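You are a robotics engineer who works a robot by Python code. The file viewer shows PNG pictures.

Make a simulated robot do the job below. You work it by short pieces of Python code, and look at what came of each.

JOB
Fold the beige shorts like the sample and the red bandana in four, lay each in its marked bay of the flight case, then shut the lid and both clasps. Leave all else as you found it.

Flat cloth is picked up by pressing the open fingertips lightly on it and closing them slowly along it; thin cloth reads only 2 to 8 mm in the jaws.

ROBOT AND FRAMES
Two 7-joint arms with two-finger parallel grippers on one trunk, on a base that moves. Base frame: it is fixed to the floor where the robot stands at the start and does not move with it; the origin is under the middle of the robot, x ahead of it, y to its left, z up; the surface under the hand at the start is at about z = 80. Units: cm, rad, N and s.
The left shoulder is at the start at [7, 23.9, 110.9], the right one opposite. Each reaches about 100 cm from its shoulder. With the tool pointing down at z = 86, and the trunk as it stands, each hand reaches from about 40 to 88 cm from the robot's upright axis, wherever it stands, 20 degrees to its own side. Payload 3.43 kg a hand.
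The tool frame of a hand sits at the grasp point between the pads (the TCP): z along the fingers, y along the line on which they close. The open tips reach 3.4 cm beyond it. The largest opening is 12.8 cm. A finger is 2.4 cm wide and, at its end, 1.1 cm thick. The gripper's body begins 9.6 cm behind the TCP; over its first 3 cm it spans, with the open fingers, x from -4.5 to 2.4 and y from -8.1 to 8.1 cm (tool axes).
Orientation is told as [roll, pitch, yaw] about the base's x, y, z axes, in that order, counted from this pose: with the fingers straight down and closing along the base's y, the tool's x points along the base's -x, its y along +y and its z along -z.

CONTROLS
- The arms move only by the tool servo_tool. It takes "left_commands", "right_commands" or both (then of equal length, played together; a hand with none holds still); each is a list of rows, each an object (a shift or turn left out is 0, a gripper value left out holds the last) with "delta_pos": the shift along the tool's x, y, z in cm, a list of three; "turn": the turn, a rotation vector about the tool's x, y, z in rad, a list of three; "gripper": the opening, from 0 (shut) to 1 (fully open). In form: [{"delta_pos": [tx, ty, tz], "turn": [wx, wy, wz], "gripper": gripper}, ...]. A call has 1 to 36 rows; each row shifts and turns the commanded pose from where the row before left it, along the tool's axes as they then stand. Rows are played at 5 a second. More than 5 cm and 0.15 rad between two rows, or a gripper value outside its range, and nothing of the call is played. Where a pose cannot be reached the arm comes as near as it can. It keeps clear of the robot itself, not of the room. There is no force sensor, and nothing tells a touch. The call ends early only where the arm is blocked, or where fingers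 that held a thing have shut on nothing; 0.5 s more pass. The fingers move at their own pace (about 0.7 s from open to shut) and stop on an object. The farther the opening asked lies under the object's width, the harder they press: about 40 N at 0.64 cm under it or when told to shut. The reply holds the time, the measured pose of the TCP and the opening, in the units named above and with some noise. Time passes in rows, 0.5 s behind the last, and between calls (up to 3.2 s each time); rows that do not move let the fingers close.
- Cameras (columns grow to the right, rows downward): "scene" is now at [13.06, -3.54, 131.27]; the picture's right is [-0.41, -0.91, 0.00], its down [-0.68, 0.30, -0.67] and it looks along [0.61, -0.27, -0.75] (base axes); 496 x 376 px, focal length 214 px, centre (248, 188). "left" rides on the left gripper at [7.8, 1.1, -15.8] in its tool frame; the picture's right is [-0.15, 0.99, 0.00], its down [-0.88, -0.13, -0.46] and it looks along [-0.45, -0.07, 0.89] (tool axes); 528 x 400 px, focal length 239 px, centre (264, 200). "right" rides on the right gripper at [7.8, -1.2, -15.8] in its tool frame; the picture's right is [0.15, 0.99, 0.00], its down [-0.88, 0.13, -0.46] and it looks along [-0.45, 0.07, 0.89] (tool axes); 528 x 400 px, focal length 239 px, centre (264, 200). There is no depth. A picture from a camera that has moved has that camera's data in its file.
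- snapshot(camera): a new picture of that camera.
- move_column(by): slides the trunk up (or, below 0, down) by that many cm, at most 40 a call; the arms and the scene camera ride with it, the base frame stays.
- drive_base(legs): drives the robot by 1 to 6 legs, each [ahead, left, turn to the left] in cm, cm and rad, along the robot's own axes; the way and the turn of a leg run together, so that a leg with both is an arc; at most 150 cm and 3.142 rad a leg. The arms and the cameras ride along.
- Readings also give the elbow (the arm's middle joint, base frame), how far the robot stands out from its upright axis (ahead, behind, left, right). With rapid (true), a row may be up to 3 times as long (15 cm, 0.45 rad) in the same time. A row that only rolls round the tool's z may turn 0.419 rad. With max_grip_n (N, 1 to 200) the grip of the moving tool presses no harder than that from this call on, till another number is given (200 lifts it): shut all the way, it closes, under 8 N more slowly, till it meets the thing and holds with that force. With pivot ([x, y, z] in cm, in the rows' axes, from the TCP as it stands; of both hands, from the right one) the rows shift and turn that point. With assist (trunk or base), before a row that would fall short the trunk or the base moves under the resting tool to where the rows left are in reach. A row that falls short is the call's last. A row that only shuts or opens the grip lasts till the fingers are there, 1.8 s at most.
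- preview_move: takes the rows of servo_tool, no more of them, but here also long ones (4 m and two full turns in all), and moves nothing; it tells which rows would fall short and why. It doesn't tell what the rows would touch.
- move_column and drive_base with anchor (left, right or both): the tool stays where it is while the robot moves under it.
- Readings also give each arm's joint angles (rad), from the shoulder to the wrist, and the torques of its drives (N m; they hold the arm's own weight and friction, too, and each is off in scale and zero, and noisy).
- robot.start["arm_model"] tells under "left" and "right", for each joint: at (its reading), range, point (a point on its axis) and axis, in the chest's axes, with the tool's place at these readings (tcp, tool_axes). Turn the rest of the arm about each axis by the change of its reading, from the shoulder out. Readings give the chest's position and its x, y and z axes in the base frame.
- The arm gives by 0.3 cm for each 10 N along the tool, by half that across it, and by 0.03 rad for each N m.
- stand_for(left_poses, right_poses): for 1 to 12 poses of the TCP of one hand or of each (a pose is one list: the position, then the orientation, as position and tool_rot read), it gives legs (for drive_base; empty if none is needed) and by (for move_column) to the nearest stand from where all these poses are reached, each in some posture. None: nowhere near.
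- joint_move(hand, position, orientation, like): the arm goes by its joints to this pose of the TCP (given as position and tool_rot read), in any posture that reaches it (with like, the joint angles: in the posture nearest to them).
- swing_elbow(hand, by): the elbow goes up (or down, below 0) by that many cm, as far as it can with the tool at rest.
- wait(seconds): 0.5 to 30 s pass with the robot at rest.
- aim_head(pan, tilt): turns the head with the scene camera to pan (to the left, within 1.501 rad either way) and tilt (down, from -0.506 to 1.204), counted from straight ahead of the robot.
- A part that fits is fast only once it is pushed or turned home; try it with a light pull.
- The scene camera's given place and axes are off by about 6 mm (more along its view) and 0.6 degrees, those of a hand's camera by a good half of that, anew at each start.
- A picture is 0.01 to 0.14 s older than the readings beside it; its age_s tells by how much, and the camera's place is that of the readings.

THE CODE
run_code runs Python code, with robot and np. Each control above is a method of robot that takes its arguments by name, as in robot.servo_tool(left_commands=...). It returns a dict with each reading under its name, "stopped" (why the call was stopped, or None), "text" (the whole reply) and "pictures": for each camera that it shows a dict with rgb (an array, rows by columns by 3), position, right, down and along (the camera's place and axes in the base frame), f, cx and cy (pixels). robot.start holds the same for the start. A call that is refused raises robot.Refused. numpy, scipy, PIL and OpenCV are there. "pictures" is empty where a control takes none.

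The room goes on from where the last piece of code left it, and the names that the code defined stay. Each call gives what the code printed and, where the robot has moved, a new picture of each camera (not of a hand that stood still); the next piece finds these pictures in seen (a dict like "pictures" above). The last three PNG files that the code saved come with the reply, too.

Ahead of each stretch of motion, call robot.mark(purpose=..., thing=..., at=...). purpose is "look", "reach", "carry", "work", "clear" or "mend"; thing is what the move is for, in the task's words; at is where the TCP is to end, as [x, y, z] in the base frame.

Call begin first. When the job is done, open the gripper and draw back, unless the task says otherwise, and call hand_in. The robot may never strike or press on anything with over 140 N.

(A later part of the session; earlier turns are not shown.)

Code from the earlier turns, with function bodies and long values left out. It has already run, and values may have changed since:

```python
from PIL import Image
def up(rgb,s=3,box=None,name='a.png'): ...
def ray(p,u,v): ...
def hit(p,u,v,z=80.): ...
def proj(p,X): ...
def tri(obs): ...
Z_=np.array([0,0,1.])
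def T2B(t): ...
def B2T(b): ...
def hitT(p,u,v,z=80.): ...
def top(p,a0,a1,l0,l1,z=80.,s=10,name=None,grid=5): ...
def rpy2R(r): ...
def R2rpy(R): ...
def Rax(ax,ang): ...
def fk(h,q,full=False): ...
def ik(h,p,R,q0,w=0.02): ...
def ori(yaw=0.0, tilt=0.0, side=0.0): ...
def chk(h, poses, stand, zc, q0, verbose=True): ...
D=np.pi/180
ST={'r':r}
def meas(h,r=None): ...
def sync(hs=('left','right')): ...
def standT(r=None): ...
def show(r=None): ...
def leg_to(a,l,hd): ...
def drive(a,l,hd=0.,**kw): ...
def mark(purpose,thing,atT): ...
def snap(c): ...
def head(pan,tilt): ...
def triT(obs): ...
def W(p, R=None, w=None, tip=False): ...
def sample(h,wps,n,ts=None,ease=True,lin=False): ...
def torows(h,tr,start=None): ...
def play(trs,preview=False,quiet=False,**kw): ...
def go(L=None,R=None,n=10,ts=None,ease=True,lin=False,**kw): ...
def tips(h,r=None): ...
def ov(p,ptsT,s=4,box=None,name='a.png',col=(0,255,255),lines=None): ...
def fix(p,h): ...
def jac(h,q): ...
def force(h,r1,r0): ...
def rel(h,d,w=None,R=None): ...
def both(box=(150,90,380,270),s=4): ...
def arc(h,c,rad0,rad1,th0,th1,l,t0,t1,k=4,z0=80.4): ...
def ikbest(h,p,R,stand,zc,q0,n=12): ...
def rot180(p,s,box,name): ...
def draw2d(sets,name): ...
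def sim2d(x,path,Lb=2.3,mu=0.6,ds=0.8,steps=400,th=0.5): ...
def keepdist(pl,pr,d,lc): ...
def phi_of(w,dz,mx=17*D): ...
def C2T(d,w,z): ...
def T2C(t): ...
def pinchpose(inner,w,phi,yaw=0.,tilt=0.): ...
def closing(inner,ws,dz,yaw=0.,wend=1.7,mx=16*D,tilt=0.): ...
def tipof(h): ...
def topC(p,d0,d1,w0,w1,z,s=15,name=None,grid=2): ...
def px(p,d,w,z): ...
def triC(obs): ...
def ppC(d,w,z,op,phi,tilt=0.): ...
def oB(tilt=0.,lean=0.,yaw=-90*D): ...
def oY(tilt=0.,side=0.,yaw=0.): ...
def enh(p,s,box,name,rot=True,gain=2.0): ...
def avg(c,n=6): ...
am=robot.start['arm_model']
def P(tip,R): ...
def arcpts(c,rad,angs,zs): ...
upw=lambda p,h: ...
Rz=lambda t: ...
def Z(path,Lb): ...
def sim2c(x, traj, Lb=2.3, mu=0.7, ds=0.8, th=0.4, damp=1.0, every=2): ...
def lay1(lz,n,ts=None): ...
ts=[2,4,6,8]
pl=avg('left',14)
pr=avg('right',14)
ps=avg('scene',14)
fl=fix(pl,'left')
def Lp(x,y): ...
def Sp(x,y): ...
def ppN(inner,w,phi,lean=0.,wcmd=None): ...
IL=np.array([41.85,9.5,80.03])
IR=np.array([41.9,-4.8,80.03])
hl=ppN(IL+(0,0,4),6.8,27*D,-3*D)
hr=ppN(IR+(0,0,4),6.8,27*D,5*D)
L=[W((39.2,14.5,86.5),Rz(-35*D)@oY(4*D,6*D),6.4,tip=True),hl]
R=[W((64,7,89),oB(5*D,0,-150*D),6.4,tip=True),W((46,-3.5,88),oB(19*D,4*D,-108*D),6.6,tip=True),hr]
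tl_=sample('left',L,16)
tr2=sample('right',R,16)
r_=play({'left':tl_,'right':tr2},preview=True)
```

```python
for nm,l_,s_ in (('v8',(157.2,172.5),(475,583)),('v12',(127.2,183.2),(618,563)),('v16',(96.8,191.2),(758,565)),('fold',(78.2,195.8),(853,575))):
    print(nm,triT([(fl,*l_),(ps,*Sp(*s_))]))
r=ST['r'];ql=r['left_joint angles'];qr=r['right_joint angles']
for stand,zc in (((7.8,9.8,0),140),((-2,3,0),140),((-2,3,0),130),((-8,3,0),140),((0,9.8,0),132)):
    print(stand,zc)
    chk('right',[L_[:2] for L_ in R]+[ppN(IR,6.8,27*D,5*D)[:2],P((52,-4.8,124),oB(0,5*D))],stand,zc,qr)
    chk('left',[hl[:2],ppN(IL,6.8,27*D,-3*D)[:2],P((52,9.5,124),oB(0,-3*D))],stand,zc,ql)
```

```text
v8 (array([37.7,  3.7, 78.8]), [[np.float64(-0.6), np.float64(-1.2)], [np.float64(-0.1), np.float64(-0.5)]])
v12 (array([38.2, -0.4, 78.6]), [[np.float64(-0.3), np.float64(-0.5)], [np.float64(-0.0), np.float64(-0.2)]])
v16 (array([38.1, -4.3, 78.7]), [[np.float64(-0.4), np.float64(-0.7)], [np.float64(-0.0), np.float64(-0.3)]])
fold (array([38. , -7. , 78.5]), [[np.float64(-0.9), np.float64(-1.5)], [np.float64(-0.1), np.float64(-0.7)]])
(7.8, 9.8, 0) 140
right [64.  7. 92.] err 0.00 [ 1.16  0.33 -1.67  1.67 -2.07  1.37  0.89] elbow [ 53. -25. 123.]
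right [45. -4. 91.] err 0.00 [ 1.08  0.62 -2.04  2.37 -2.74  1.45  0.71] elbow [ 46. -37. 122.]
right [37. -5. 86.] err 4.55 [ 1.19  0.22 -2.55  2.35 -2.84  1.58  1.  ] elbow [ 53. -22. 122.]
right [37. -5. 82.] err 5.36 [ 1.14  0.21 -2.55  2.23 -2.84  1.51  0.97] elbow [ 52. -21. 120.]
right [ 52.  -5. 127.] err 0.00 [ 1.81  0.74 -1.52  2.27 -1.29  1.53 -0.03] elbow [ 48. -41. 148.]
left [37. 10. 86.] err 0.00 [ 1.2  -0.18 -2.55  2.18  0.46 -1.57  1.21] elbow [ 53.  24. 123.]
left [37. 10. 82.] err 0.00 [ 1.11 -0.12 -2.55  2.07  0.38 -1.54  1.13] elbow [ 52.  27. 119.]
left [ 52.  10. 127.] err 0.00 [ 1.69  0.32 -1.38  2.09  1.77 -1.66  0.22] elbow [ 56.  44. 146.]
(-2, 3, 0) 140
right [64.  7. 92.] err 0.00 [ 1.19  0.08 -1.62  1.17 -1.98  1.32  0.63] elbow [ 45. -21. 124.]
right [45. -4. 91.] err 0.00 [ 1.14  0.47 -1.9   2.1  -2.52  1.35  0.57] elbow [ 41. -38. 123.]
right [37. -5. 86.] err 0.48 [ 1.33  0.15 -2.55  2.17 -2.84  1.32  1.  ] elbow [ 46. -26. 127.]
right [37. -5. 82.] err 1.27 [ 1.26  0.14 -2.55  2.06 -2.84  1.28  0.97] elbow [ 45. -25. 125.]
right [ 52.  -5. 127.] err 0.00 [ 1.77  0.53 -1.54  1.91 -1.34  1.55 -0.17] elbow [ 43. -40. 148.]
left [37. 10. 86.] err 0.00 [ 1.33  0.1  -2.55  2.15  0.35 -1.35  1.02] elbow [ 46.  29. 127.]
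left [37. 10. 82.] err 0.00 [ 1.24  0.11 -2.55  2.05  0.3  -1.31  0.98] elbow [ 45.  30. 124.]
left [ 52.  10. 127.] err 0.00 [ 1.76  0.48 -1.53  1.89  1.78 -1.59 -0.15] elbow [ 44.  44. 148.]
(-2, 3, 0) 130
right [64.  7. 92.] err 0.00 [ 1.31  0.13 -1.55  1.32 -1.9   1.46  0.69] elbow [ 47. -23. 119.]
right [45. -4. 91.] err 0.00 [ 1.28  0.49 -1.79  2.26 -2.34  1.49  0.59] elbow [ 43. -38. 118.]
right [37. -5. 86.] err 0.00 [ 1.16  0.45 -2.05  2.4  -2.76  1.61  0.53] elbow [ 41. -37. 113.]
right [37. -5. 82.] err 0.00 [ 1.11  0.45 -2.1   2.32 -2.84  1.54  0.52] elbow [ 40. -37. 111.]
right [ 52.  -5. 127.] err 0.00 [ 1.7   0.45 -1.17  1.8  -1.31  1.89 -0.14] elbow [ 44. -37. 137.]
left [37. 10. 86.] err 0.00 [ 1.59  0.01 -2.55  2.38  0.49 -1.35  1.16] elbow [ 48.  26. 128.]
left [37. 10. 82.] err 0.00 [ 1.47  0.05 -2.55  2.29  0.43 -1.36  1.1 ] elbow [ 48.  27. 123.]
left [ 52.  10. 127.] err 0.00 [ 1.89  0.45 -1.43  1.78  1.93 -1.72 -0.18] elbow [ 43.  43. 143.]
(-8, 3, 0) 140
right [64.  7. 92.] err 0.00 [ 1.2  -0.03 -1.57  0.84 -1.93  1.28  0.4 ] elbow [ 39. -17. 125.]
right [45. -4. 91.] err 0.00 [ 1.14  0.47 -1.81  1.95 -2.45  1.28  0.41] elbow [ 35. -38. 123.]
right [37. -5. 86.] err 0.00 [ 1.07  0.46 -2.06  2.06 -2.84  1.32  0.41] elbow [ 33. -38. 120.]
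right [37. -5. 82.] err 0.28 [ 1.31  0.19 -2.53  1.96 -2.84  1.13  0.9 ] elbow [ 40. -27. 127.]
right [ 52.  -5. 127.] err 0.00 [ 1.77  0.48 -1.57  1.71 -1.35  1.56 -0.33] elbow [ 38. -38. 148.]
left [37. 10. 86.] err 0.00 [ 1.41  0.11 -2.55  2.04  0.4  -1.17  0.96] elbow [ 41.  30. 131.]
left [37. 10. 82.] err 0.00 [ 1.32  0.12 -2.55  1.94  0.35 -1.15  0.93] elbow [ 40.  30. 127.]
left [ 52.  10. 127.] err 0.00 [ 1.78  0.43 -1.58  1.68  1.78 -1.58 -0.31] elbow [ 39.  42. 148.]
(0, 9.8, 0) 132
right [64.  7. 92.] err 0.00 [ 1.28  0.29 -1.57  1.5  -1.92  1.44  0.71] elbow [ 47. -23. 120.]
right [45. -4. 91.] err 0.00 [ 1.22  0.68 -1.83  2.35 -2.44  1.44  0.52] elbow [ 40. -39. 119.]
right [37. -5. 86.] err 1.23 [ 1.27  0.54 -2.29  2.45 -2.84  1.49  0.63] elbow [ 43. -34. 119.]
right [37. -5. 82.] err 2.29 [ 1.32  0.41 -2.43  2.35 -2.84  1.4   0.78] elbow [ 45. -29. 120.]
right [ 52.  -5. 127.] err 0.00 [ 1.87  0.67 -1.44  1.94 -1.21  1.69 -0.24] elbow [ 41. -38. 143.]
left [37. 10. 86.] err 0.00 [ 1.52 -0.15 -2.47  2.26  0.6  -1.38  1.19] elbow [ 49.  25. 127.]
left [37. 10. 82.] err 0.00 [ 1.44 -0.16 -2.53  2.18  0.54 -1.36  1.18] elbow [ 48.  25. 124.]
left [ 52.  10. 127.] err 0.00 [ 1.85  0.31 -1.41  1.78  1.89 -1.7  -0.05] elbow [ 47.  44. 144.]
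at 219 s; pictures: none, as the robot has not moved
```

```python
hl=ppN(IL+(0,0,4),6.6,36*D,-3*D);hr=ppN(IR+(0,0,4),6.6,36*D,6*D)
for zc in(133,128,122):
  for stand in ((-4,3,0),(-9,3,0),(-9,-3,0),(-14,3,0)):
    e1,q1=chk('right',[P((64,7,89),oB(5*D,0,-150*D)),P((46,-3.5,88),oB(19*D,4*D,-108*D)),hr[:2],ppN(IR,6.6,36*D,6*D)[:2]],stand,zc,qr,False)
    e2,q2=chk('left',[P((39.2,14.5,86.5),Rz(-35*D)@oY(4*D,6*D)),hl[:2],ppN(IL,6.6,36*D,-3*D)[:2]],stand,zc,ql,False)
    print(zc,stand,np.round(max(e1),2),np.round(q1,2),np.round(max(e2),2),np.round(q2,2))
```

```text
133 (-4, 3, 0) 2.32 [ 1.35  0.09 -2.55  2.2  -2.84  1.47  1.04] 0.0 [ 1.32  0.09 -2.55  2.18  0.26 -1.52  1.04]
133 (-9, 3, 0) 1.78 [ 1.42  0.13 -2.55  2.11 -2.84  1.32  0.99] 0.0 [ 1.36  0.15 -2.49  2.1   0.28 -1.39  0.93]
133 (-9, -3, 0) 0.0 [ 1.35  0.08 -2.46  2.05 -2.84  1.36  0.94] 0.0 [ 1.34  0.33 -2.5   2.15  0.16 -1.37  0.86]
133 (-14, 3, 0) 1.14 [ 1.46  0.16 -2.55  2.01 -2.84  1.18  0.94] 0.0 [ 1.35  0.23 -2.4   2.    0.31 -1.28  0.78]
128 (-4, 3, 0) 1.1 [ 1.44  0.1  -2.55  2.32 -2.84  1.51  1.07] 0.0 [ 1.41  0.09 -2.51  2.3   0.33 -1.56  1.05]
128 (-9, 3, 0) 0.65 [ 1.51  0.15 -2.55  2.23 -2.84  1.35  1.02] 0.0 [ 1.43  0.19 -2.42  2.21  0.34 -1.44  0.89]
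128 (-9, -3, 0) 0.0 [ 1.23  0.27 -2.15  2.16 -2.84  1.52  0.61] 0.0 [ 1.41  0.38 -2.44  2.27  0.22 -1.42  0.79]
128 (-14, 3, 0) 0.07 [ 1.45  0.31 -2.39  2.13 -2.84  1.26  0.77] 0.0 [ 1.42  0.27 -2.33  2.11  0.37 -1.33  0.73]
122 (-4, 3, 0) 1.36 [ 1.38  0.31 -2.3   2.46 -2.84  1.64  0.8 ] 0.3 [ 1.51  0.12 -2.42  2.43  0.43 -1.61  1.02]
122 (-9, 3, 0) 0.0 [ 1.17  0.51 -1.95  2.36 -2.84  1.59  0.39] 0.0 [ 1.5   0.24 -2.32  2.33  0.44 -1.5   0.83]
122 (-9, -3, 0) 0.0 [ 1.22  0.33 -1.98  2.28 -2.76  1.63  0.49] 0.0 [ 1.47  0.44 -2.33  2.4   0.32 -1.48  0.71]
122 (-14, 3, 0) 0.0 [ 1.17  0.54 -1.85  2.25 -2.78  1.48  0.26] 0.0 [ 1.5   0.32 -2.24  2.22  0.47 -1.4   0.67]
at 219 s; pictures: none, as the robot has not moved
```

```python
def scan(h,p,R,stand,zc,n=60,seed=0):
    Rc=Rax([0,0,1],stand[2]);c=np.array([stand[0],stand[1],zc])+Rc@np.array([0.58,-0.2,0]);out=[]
    rng=np.random.default_rng(seed);rg=np.array(am[h]['range'])
    for k in range(n):
        q0=rng.uniform(rg[:,0]*0.8,rg[:,1]*0.8);q0[0]=rng.uniform(-0.3,1.6);q0[1]=rng.uniform(0,1.5);q0[2]=rng.uniform(-2.4,0.3);q0[3]=2.0
        q,e=ik(h,Rc.T@(np.array(p)-c),Rc.T@R,q0,w=0.02)
        if e<0.1: out.append((min(np.min(q-rg[:,0]),np.min(rg[:,1]-q)),q,Rc@fk(h,q,True)[2][3]+c))
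    return out
for stand,zc in (((7.8,9.8,0),140),((-3,3,0),133)):
    for lean in (6,):
        p,R_,_=ppN(IR,6.6,36*D,lean*D)
        o=scan('right',p,R_,stand,zc,50)
        o.sort(key=lambda x:(x[1][5]>0,x[1][1]))
        print(stand,zc,lean)
        for m,q,e in o[::2]: print('  %.2f'%m,np.round(q,2),np.round(e,0))
```

```text
(7.8, 9.8, 0) 140 6
  0.02 [-0.7  -0.38  0.1   2.19  0.14 -0.89  1.09] [ -8.   1. 107.]
  0.32 [-0.69 -0.03 -0.18  2.19 -0.1  -0.88  1.65] [-10. -12. 105.]
  0.32 [-0.63  0.17 -0.35  2.19 -0.23 -0.93  1.98] [ -8. -21. 104.]
  0.32 [-0.6   0.26 -0.44  2.19 -0.28 -0.95  2.12] [ -6. -24. 104.]
  0.32 [-0.57  0.32 -0.49  2.19 -0.31 -0.98  2.21] [ -5. -26. 104.]
  0.11 [ 0.87  0.47 -2.46  2.19 -0.26 -1.62 -2.39] [ 43. -32. 113.]
  0.32 [-0.4   0.53 -0.77  2.19 -0.4  -1.09  2.56] [  2. -34. 104.]
  0.28 [ 0.75  0.57 -2.28  2.19 -0.32 -1.57 -2.56] [ 39. -35. 111.]
  0.28 [ 0.61  0.65 -2.1   2.19 -0.36 -1.51 -2.72] [ 34. -38. 110.]
  0.07 [-0.09  0.7  -1.19  2.19 -0.44 -1.24  2.93] [ 13. -39. 105.]
  0.06 [ 0.38  0.72 -1.79  2.19 -0.41 -1.42 -2.94] [ 27. -40. 108.]
  0.08 [-0.49  0.43 -0.63  2.19  2.78  1.03 -0.76] [ -1. -30. 104.]
  0.12 [-0.4   0.53 -0.78  2.19  2.75  1.09 -0.58] [  2. -34. 104.]
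  0.14 [-0.29  0.61 -0.93  2.19  2.72  1.15 -0.43] [  7. -37. 104.]
  0.16 [-0.07  0.7  -1.22  2.19  2.7   1.25 -0.19] [ 14. -40. 105.]
  0.16 [ 0.02  0.72 -1.34  2.19  2.7   1.29 -0.11] [ 17. -40. 106.]
  0.14 [ 0.31  0.73 -1.71  2.19  2.72  1.4   0.14] [ 25. -40. 108.]
  0.15 [ 0.19  0.74 -1.56  2.19  2.71  1.35  0.04] [ 22. -41. 107.]
(-3, 3, 0) 133 6
  0.09 [-0.44 -0.31 -0.19  2.22 -0.23 -1.19  1.48] [-10.  -7.  95.]
  0.29 [-0.38 -0.1  -0.35  2.22 -0.25 -1.26  1.77] [ -8. -16.  92.]
  0.29 [-0.31  0.05 -0.47  2.22 -0.26 -1.3   1.96] [ -6. -22.  91.]
  0.29 [-0.26  0.14 -0.56  2.22 -0.26 -1.34  2.09] [ -4. -25.  91.]
  0.02 [ 1.29  0.17 -2.55  2.22  0.15 -1.52 -2.14] [ 44. -27. 119.]
  0.29 [-0.15  0.28 -0.73  2.22 -0.24 -1.39  2.31] [  0. -31.  91.]
  0.29 [-0.12  0.31 -0.76  2.22 -0.24 -1.4   2.35] [  2. -32.  92.]
  0.28 [ 1.1   0.37 -2.29  2.22  0.07 -1.56 -2.47] [ 40. -34. 113.]
  0.29 [ 1.02  0.43 -2.17  2.22  0.04 -1.56 -2.59] [ 37. -37. 111.]
  0.22 [ 0.19  0.51 -1.17  2.22 -0.18 -1.49  2.78] [ 13. -39.  95.]
  0.11 [ 0.77  0.54 -1.86  2.22 -0.04 -1.56 -2.89] [ 30. -40. 105.]
at 219 s; pictures: none, as the robot has not moved
```

```python
for zc in(133,127):
  for stand in ((0,-10,0),(-5,-10,0),(0,-16,0),(-5,-16,0),(-10,-12,0),(-3,-8,-0.25),(-3,-14,0.25)):
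    e1,q1=chk('right',[P((55,0,89),oB(5*D,0,-140*D)),P((46,-3.5,88),oB(19*D,4*D,-108*D)),hr[:2],ppN(IR,6.6,36*D,6*D)[:2]],stand,zc,qr,False)
    e2,q2=chk('left',[P((39.2,14.5,86.5),Rz(-35*D)@oY(4*D,6*D)),hl[:2],ppN(IL,6.6,36*D,-3*D)[:2]],stand,zc,ql,False)
    print(zc,stand,np.round(max(e1),2),np.round(q1,2),np.round(max(e2),2),np.round(q2,2))
```

```text
133 (0, -10, 0) 0.0 [ 1.12 -0.02 -2.29  2.07 -2.84  1.66  0.84] 0.0 [ 1.18  0.55 -2.55  2.34 -0.1  -1.54  0.79]
133 (-5, -10, 0) 0.0 [ 1.13  0.06 -2.21  2.   -2.84  1.56  0.72] 0.0 [ 1.29  0.53 -2.55  2.26 -0.02 -1.4   0.8 ]
133 (0, -16, 0) 0.0 [ 1.13 -0.16 -2.27  1.94 -2.74  1.63  0.85] 0.0 [ 1.18  0.77 -2.54  2.34 -0.22 -1.4   0.67]
133 (-5, -16, 0) 0.0 [ 1.13 -0.08 -2.19  1.88 -2.76  1.54  0.72] 0.0 [ 1.28  0.74 -2.54  2.26 -0.13 -1.28  0.69]
133 (-10, -12, 0) 0.0 [ 1.12  0.08 -2.11  1.88 -2.81  1.46  0.58] 0.0 [ 1.31  0.64 -2.45  2.17  0.02 -1.23  0.67]
133 (-3, -8, -0.25) 0.0 [ 1.14 -0.1  -2.26  1.95 -2.84  1.47  0.62] 0.0 [ 1.12  0.7  -2.54  2.37 -0.13 -1.63  0.91]
133 (-3, -14, 0.25) 0.0 [ 1.1   0.13 -2.21  2.07 -2.81  1.71  0.9 ] 0.0 [ 1.33  0.44 -2.51  2.19 -0.01 -1.24  0.63]
127 (0, -10, 0) 0.0 [ 1.2  -0.03 -2.22  2.2  -2.74  1.75  0.85] 3.43 [ 1.29  0.56 -2.55  2.49 -0.03 -1.62  0.78]
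127 (-5, -10, 0) 0.0 [ 1.21  0.07 -2.14  2.13 -2.75  1.65  0.71] 0.31 [ 1.37  0.59 -2.49  2.41  0.05 -1.46  0.72]
127 (0, -16, 0) 0.0 [ 1.23 -0.17 -2.2   2.07 -2.64  1.7   0.88] 3.4 [ 1.23  0.87 -2.45  2.49 -0.15 -1.44  0.54]
127 (-5, -16, 0) 0.0 [ 1.23 -0.08 -2.13  2.   -2.66  1.62  0.74] 0.3 [ 1.32  0.86 -2.42  2.41 -0.04 -1.32  0.51]
127 (-10, -12, 0) 0.0 [ 1.21  0.08 -2.06  2.01 -2.72  1.54  0.58] 0.0 [ 1.37  0.73 -2.36  2.31  0.11 -1.29  0.54]
127 (-3, -8, -0.25) 0.0 [ 1.21 -0.09 -2.16  2.08 -2.76  1.56  0.59] 4.91 [ 1.21  0.73 -2.54  2.49 -0.09 -1.68  0.87]
127 (-3, -14, 0.25) 0.0 [ 1.19  0.12 -2.16  2.2  -2.71  1.8   0.93] 0.0 [ 1.39  0.52 -2.41  2.33  0.08 -1.29  0.51]
at 219 s; pictures: none, as the robot has not moved
```

```python
for zc in(140,):
  for stand in ((-5,-16,0),(-10,-12,0),(-10,-18,0),(-15,-10,0),(-15,-16,0),(-20,-10,0),(-5,-22,0)):
    e1,q1=chk('right',[P((55,0,89),oB(5*D,0,-140*D)),P((46,-3.5,88),oB(19*D,4*D,-108*D)),hr[:2],ppN(IR,6.6,36*D,6*D)[:2]],stand,zc,qr,False)
    e2,q2=chk('left',[P((39.2,14.5,86.5),Rz(-35*D)@oY(4*D,6*D)),hl[:2],ppN(IL,6.6,36*D,-3*D)[:2]],stand,zc,ql,False)
    e3,q3=chk('right',[ppN(IR,2,3*D,6*D)[:2],P((46,-4.8,105),oB(0,6*D)),P((50,-4.8,126.5),oB(0,6*D))],stand,zc,q1,False)
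    e4,q4=chk('left',[ppN(IL,2,3*D,-3*D)[:2],P((46,9.5,105),oB(0,-3*D)),P((50,9.5,126.5),oB(0,-3*D))],stand,zc,q2,False)
    print(zc,stand,np.round(max(e1),2),np.round(q1,2),np.round(max(e2),2),np.round(q2,2),np.round(max(e3+e4),2))
```

```text
140 (-5, -16, 0) 0.0 [ 1.03 -0.1  -2.26  1.7  -2.84  1.43  0.73] 0.0 [ 1.15  0.67 -2.53  2.07 -0.2  -1.22  0.77] 0.0
140 (-10, -12, 0) 0.0 [ 1.11 -0.01 -2.28  1.7  -2.84  1.31  0.72] 0.0 [ 1.23  0.53 -2.54  1.99 -0.06 -1.17  0.81] 0.0
140 (-10, -18, 0) 0.0 [ 1.01 -0.08 -2.15  1.57 -2.83  1.34  0.58] 0.0 [ 1.22  0.7  -2.51  1.98 -0.16 -1.06  0.74] 0.0
140 (-15, -10, 0) 0.0 [ 1.12  0.06 -2.23  1.64 -2.84  1.21  0.63] 0.0 [ 1.22  0.53 -2.41  1.88  0.03 -1.07  0.69] 0.0
140 (-15, -16, 0) 0.08 [ 1.01 -0.   -2.07  1.52 -2.84  1.25  0.46] 0.0 [ 1.19  0.69 -2.36  1.88 -0.04 -0.98  0.6 ] 0.0
140 (-20, -10, 0) 0.71 [ 1.06  0.12 -2.06  1.52 -2.84  1.13  0.41] 0.0 [ 1.19  0.56 -2.27  1.77  0.11 -0.96  0.52] 0.0
140 (-5, -22, 0) 0.0 [ 1.01 -0.22 -2.24  1.55 -2.77  1.4   0.7 ] 0.0 [ 1.16  0.84 -2.52  2.04 -0.29 -1.08  0.72] 0.0
at 219 s; pictures: none, as the robot has not moved
```

```python
mark('reach','red bandana',hr[0])
drive(-6,-18,0.,anchor='left')
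tr_=tipof('right');print(tr_)
L=[W((39.2,14.0,86.3),Rz(-35*D)@oY(4*D,8*D),6.4,tip=True),hl]
R=[W((52,-10,87.5),oB(8*D,2*D,-145*D),6.4,tip=True),W((43,-6.5,86),oB(25*D,4*D,-108*D),6.6,tip=True),hr]
tl_=sample('left',L,15);tr2=sample('right',R,15)
# append the descent for the preview
tl2=tl_+[ppN(IL+(0,0,z),6.6,36*D,-3*D)[:2]+(6.6/12.8,) for z in(2,0)];tr3=tr2+[ppN(IR+(0,0,z),6.6,36*D,6*D)[:2]+(6.6/12.8,) for z in(2,0)]
r_=play({'left':tl2,'right':tr3},preview=True)
```

```text
t 225.3 stopped None stand [-5.7440e+00 -1.7771e+01  4.0000e-03] chest z 140.02
  left [39.57 15.31 88.39] tip [39.57 15.3  84.99] w 6.21   meas-cmd [0. 0. 0.] rot [0. 0. 0.]
     q [1.436, 0.925, -2.26, 1.984, 1.093, -0.901, 1.148] tau [21.11, 2.82, 6.34, 0.75, 0.13, -0.03, 0.08] elb [ 29.  39. 134.]
  right [ 59.45 -11.65  88.44] tip [ 59.46 -11.75  85.04] w 6.21   meas-cmd [0. 0. 0.] rot [0. 0. 0.]
     q [1.122, -0.035, -1.571, 0.949, -1.972, 1.353, 0.972] tau [29.16, -2.62, 7.9, 4.38, 0.05, -0.1, -0.05] elb [ 40. -37. 122.]
[ 59.45992694 -11.75254166  85.04163357]
rows 17 max step 2.19 turn 0.143
every row is in reach
at 225 s; pictures: scene, right
```

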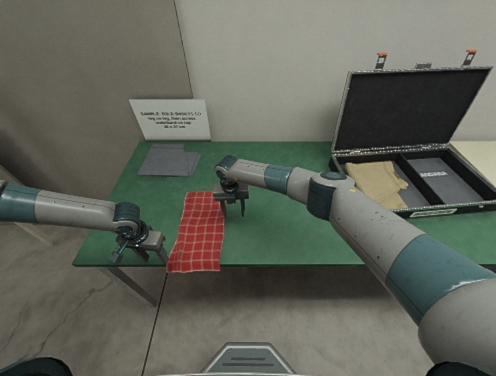

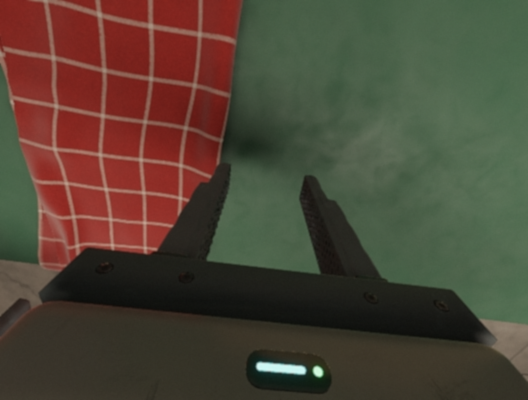

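```python
w0=7.6
hl=ppN(IL+(0,0,4.6),w0,36*D,-3*D);hr=ppN(IR+(0,0,4.6),w0,36*D,6*D)
L=[W((38.9,13.8,86.3),Rz(-35*D)@oY(4*D,8*D),7,tip=True),hl]
R=[W((52,-10,87.5),oB(8*D,2*D,-145*D),6.8,tip=True),W((43,-6.5,86.3),oB(25*D,4*D,-108*D),7.3,tip=True),hr]
tl_=sample('left',L,15);tr2=sample('right',R,15)
mark('reach','red bandana',hr[0])
play({'left':tl_,'right':tr2})
pl=avg('left',6);pr=avg('right',6);ps=avg('scene',6)
both((90,40,440,290),2.4)
top(ps,30,50,-14,18,z=80.2,s=30,grid=2,name='t.png');pass
```

```text
rows 15 max step 2.28 turn 0.143
t 228.7 stopped None stand [-5.7380e+00 -1.7758e+01  4.0000e-03] chest z 139.93
  left [36.77  9.62 85.23] tip [38.76  9.45 82.48] w 7.5   meas-cmd [-0.01 -0.06  0.02] rot [0.    0.001 0.002]
     q [0.993, 0.932, -2.159, 2.19, -0.15, -1.173, 0.394] tau [14.98, 6.59, 4.28, 3.41, -0.59, -0.29, 0.0] elb [ 24.  39. 123.]
  right [36.83 -5.15 85.29] tip [38.81 -4.8  82.55] w 7.5   meas-cmd [-0.01  0.    0.03] rot [ 0.002  0.003 -0.004]
     q [1.112, -0.131, -2.222, 1.777, -2.759, 1.485, 0.737] tau [19.77, -4.68, 8.19, 4.8, -0.51, 0.34, -0.05] elb [ 38. -34. 120.]
at 229 s; pictures: scene, right, left, hands.png, t.png
```

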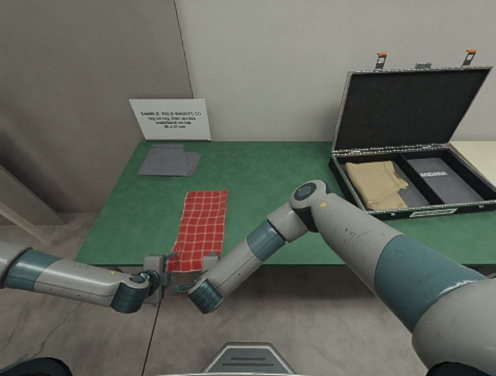

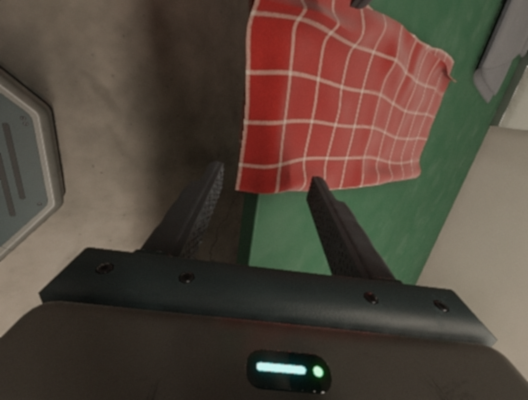

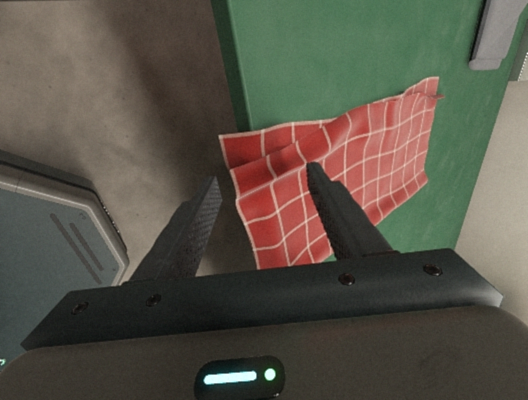

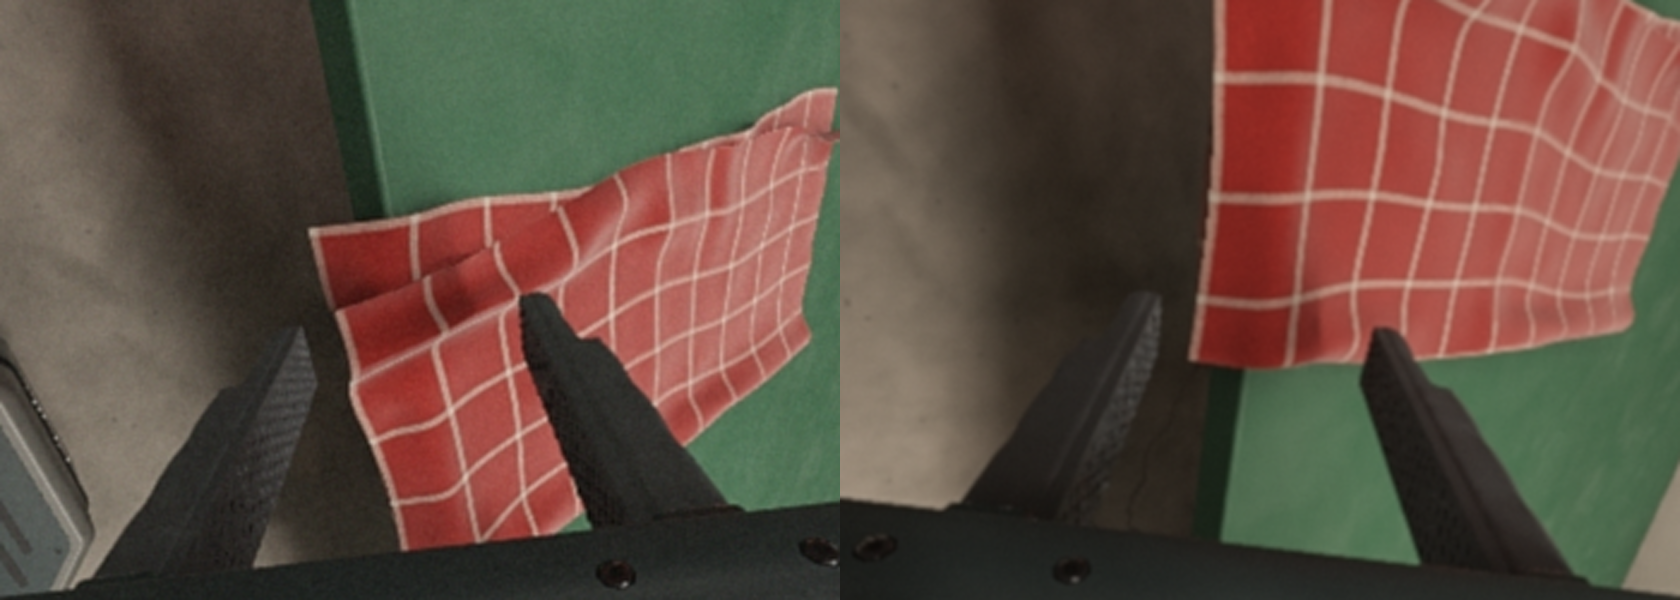

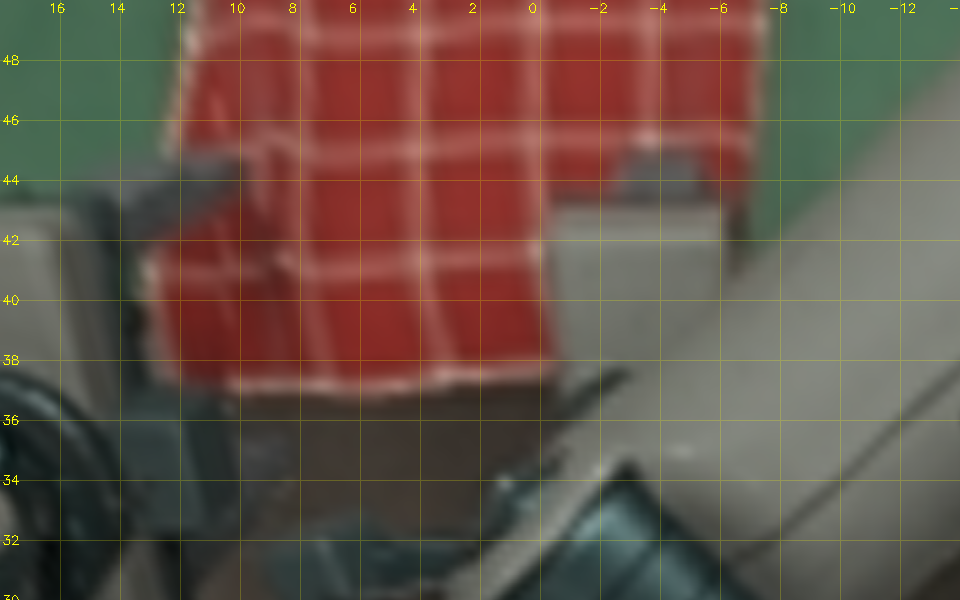

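```python
fl=fix(pl,'left');fr=fix(pr,'right')
def Bl(x,y): return (90+x/2.4-.3,40+y/2.4-.3)
def Br(x,y): return (90+(x-840)/2.4-.3,40+y/2.4-.3)
print('edge',np.round(hitT(fl,*Bl(385,205)),2),np.round(hitT(fl,*Bl(352,10)),2),np.round(hitT(fr,*Br(1243,372)),2),np.round(hitT(fr,*Br(1225,530)),2))
print('u4 lower',np.round(hitT(fl,*Bl(413,220),80.15),2),np.round(hitT(fl,*Bl(417,275),80.15),2),'top',np.round(hitT(fl,*Bl(428,283),80.6),2),np.round(hitT(fl,*Bl(452,412),80.4),2))
print('u4 right',np.round(hitT(fr,*Br(1297,300),80.8),2),np.round(hitT(fr,*Br(1308,197),80.5),2),'fold',np.round(hitT(fr,*Br(1290,365),80.8),2))
enh(pl,8,(200,110,330,230),'l.png',rot=False,gain=1.6);enh(pr,8,(215,100,345,210),'r.png',rot=False,gain=1.6)
```

```text
edge [39.9 13.7 80. ] [39.9 19.7 80. ] [39.9 -7.  80. ] [ 40.1 -14.9  80. ]
u4 lower [40.9 12.9 80.2] [40.7 10.7 80.2] top [40.9 10.4 80.6] [41.4  4.1 80.4]
u4 right [41.5 -3.7 80.8] [41.5  0.2 80.5] fold [41.7 -6.5 80.8]
at 229 s; pictures: l.png, r.png
```

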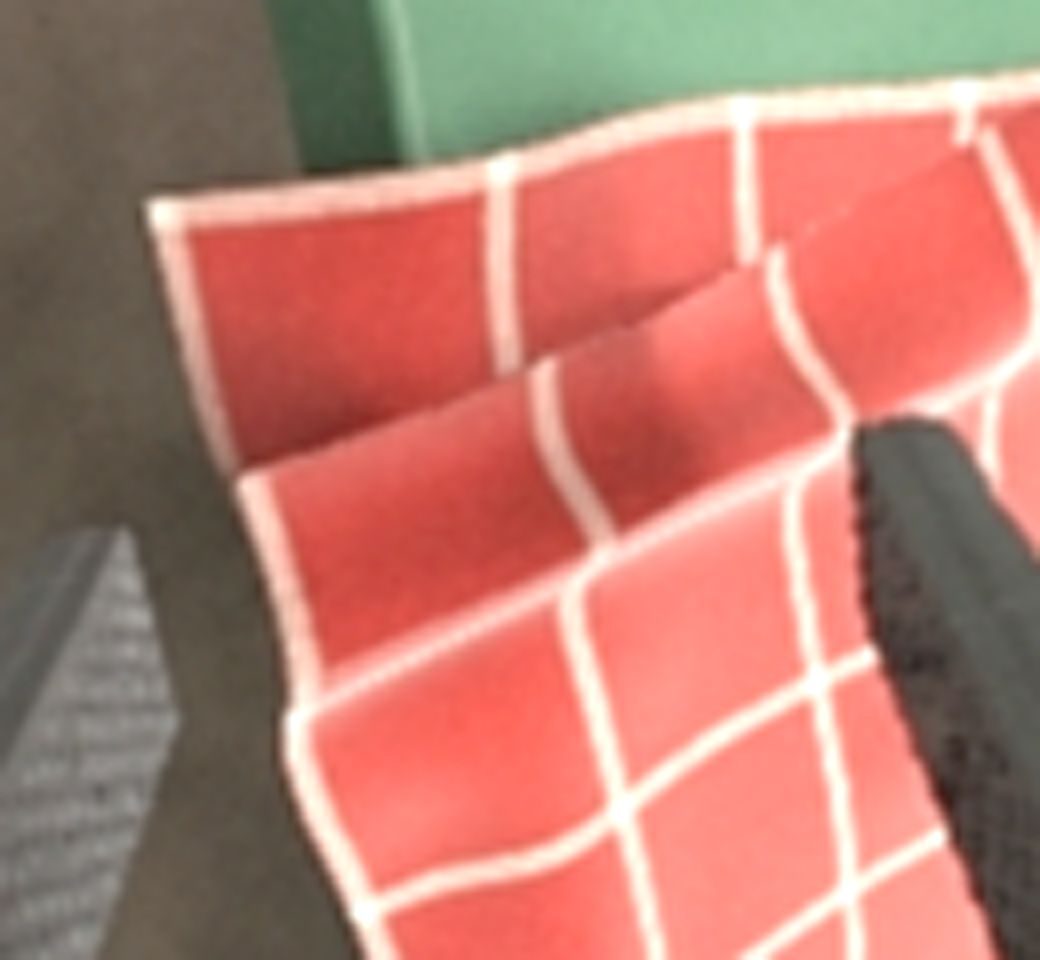

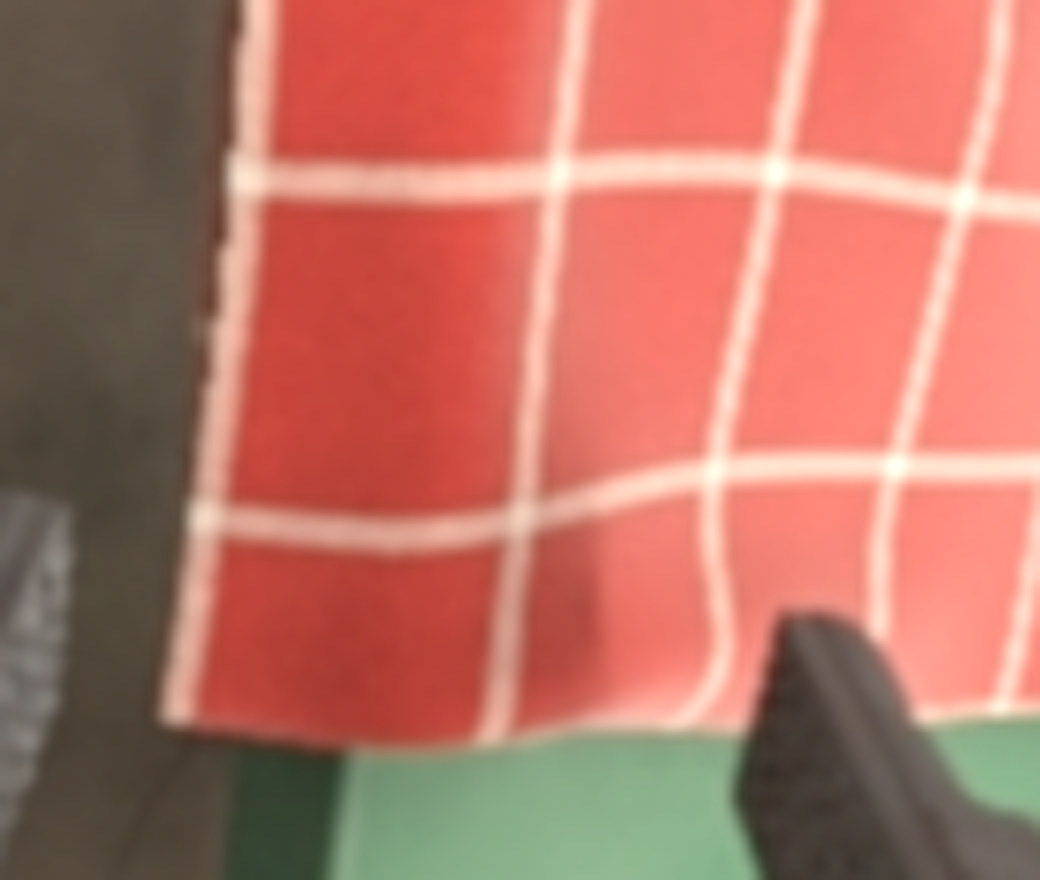

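```python
IL=np.array([41.7,9.2,80.03]);IR=np.array([42.3,-4.7,80.03]);nl,nr=-3*D,6*D
def T3(p): return (p[0],p[1],p[2]/12.8)
tl_=[T3(ppN(IL+(0,0,z),w,36*D,nl)) for z,w in((3.4,7.6),(1.9,7.4),(0.8,7.0),(0.25,6.5),(0,6.0),(0,5.3),(0,4.6),(0,4.0),(0,3.4))]
tr2=[T3(ppN(IR+(0,0,z),w,ph*D,nr)) for z,w,ph in((3.4,7.6,36),(1.9,7.4,35.5),(0.8,7.0,35),(0.25,6.5,34),(0,6.0,34),(0,5.3,34),(0,4.7,34),(0,4.1,34),(0,3.6,34))]
rfree=ST['r']
r_=play({'left':tl_,'right':tr2},preview=True)
if 'every row' in r_['text']:
    mark('work','red bandana',tr2[-1][0])
    play({'left':tl_,'right':tr2})
    print(force('left',ST['r'],rfree),force('right',ST['r'],rfree))
    pl=avg('left',6);pr=avg('right',6)
    enh(pl,8,(195,110,325,230),'l.png',rot=False,gain=1.6);enh(pr,8,(205,100,335,220),'r.png',rot=False,gain=1.6)
```

```text
rows 9 max step 1.44 turn 0.017
every row is in reach
rows 9 max step 1.44 turn 0.017
t 231.3 stopped None stand [-5.7380e+00 -1.7758e+01  4.0000e-03] chest z 140.07
  left [38.23  9.33 81.91] tip [40.24  9.16 79.17] w 3.42   meas-cmd [-0.1  -0.05  0.07] rot [ 0.002 -0.006  0.002]
     q [0.955, 0.88, -2.147, 2.068, -0.171, -1.119, 0.428] tau [15.75, 6.55, 3.49, 2.78, -0.02, 0.05, 0.08] elb [ 24.  37. 122.]
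  right [38.82 -5.04 82.06] tip [40.72 -4.69 79.26] w 3.63   meas-cmd [-0.1   0.01  0.11] rot [-0.002 -0.003  0.001]
     q [1.082, -0.12, -2.229, 1.656, -2.759, 1.363, 0.688] tau [20.06, -2.67, 7.3, 4.37, 0.1, 0.04, -0.02] elb [ 38. -34. 118.]
[-1.  -0.2  1.6] [-0.6  2.4  0.8]
at 231 s; pictures: scene, right, left, l.png, r.png
```

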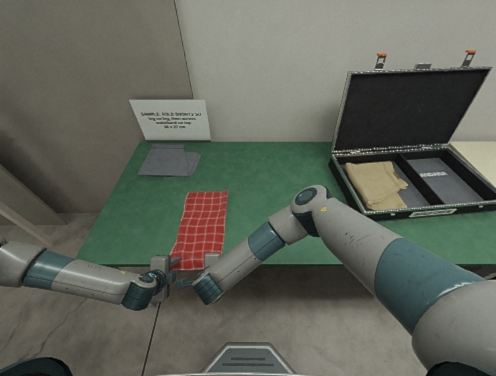

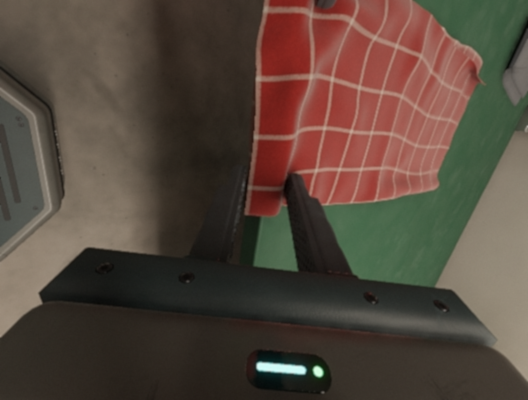

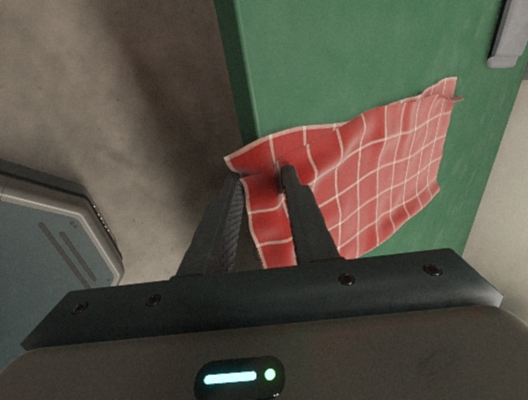

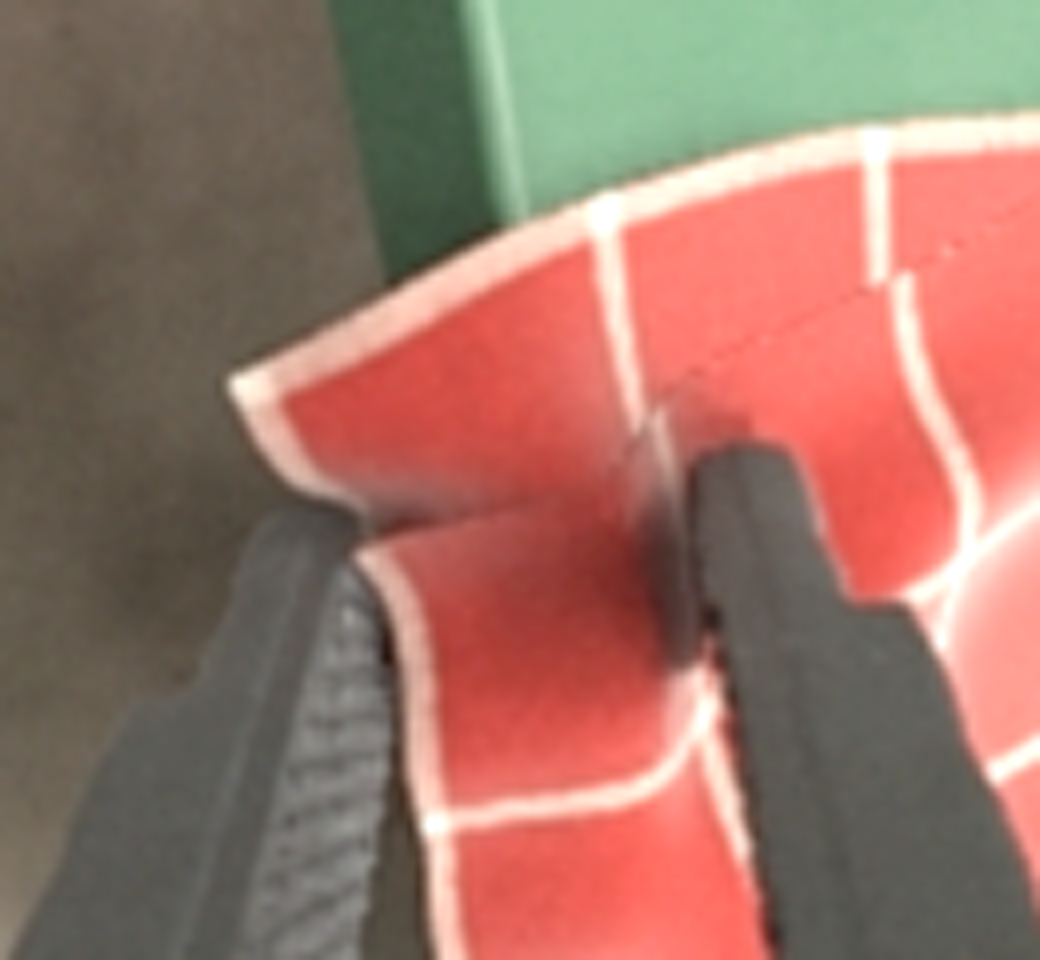

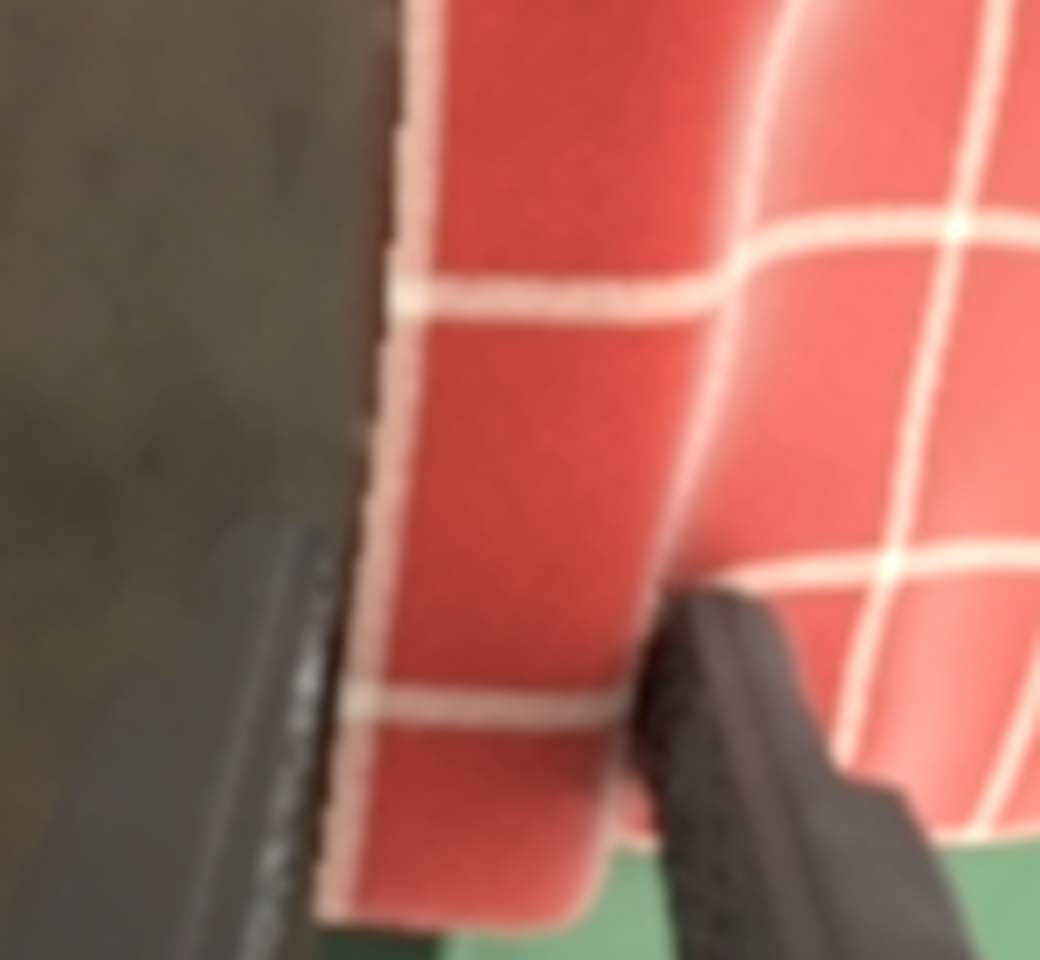

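```python
sl=((3.0,32,-.1),(2.7,25,-.1),(2.5,17.5,-.08),(2.3,10,-.05),(2.0,4,0),(1.5,1,0),(1.0,0,0))
sr=((3.3,31,-.1),(3.1,24,-.1),(2.9,16.5,-.08),(2.7,9,-.05),(2.3,3,0),(1.7,1,0),(1.1,0,0))
tl_=[T3(ppN(IL+(0,0,z),w,ph*D,nl)) for w,ph,z in sl]+[T3(ppN(IL+(0,0,z),1.0,0,nl,w)) for w,z in((0.5,0.1),(0,0.25),(0,0.35))]
tr2=[T3(ppN(IR+(0,0,z),w,ph*D,nr)) for w,ph,z in sr]+[T3(ppN(IR+(0,0,z),1.0,0,nr,w)) for w,z in((0.5,0.1),(0,0.25),(0,0.35))]
r_=play({'left':tl_,'right':tr2},preview=True)
if 'every row' in r_['text']:
    mark('work','red bandana',tr2[-1][0])
    play({'left':tl_[:5],'right':tr2[:5]})
    pl=avg('left',6);pr=avg('right',6)
    enh(pl,8,(195,110,325,230),'l.png',rot=False,gain=1.6);enh(pr,8,(205,100,335,220),'r.png',rot=False,gain=1.6)
```

```text
rows 10 max step 0.59 turn 0.131
every row is in reach
rows 5 max step 0.59 turn 0.131
t 233.2 stopped None stand [-5.7380e+00 -1.7758e+01  4.0000e-03] chest z 140.08
  left [40.51  9.35 83.53] tip [40.75  9.18 80.14] w 1.86   meas-cmd [ 0.04 -0.03  0.12] rot [ 0.    -0.002  0.003]
     q [1.269, 0.813, -2.171, 1.92, 0.906, -0.859, -0.141] tau [20.38, 2.76, 4.95, 1.59, 0.21, 0.16, 0.1] elb [ 31.  35. 129.]
  right [40.88 -5.07 83.61] tip [41.06 -4.72 80.23] w 2.13   meas-cmd [-0.09 -0.01  0.14] rot [-0.002 -0.001  0.   ]
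     q [1.203, -0.042, -2.053, 1.494, -2.028, 1.014, 0.18] tau [23.86, -2.96, 8.44, 3.04, 0.09, -0.14, -0.08] elb [ 40. -37. 123.]
at 233 s; pictures: scene, right, left, l.png, r.png
```

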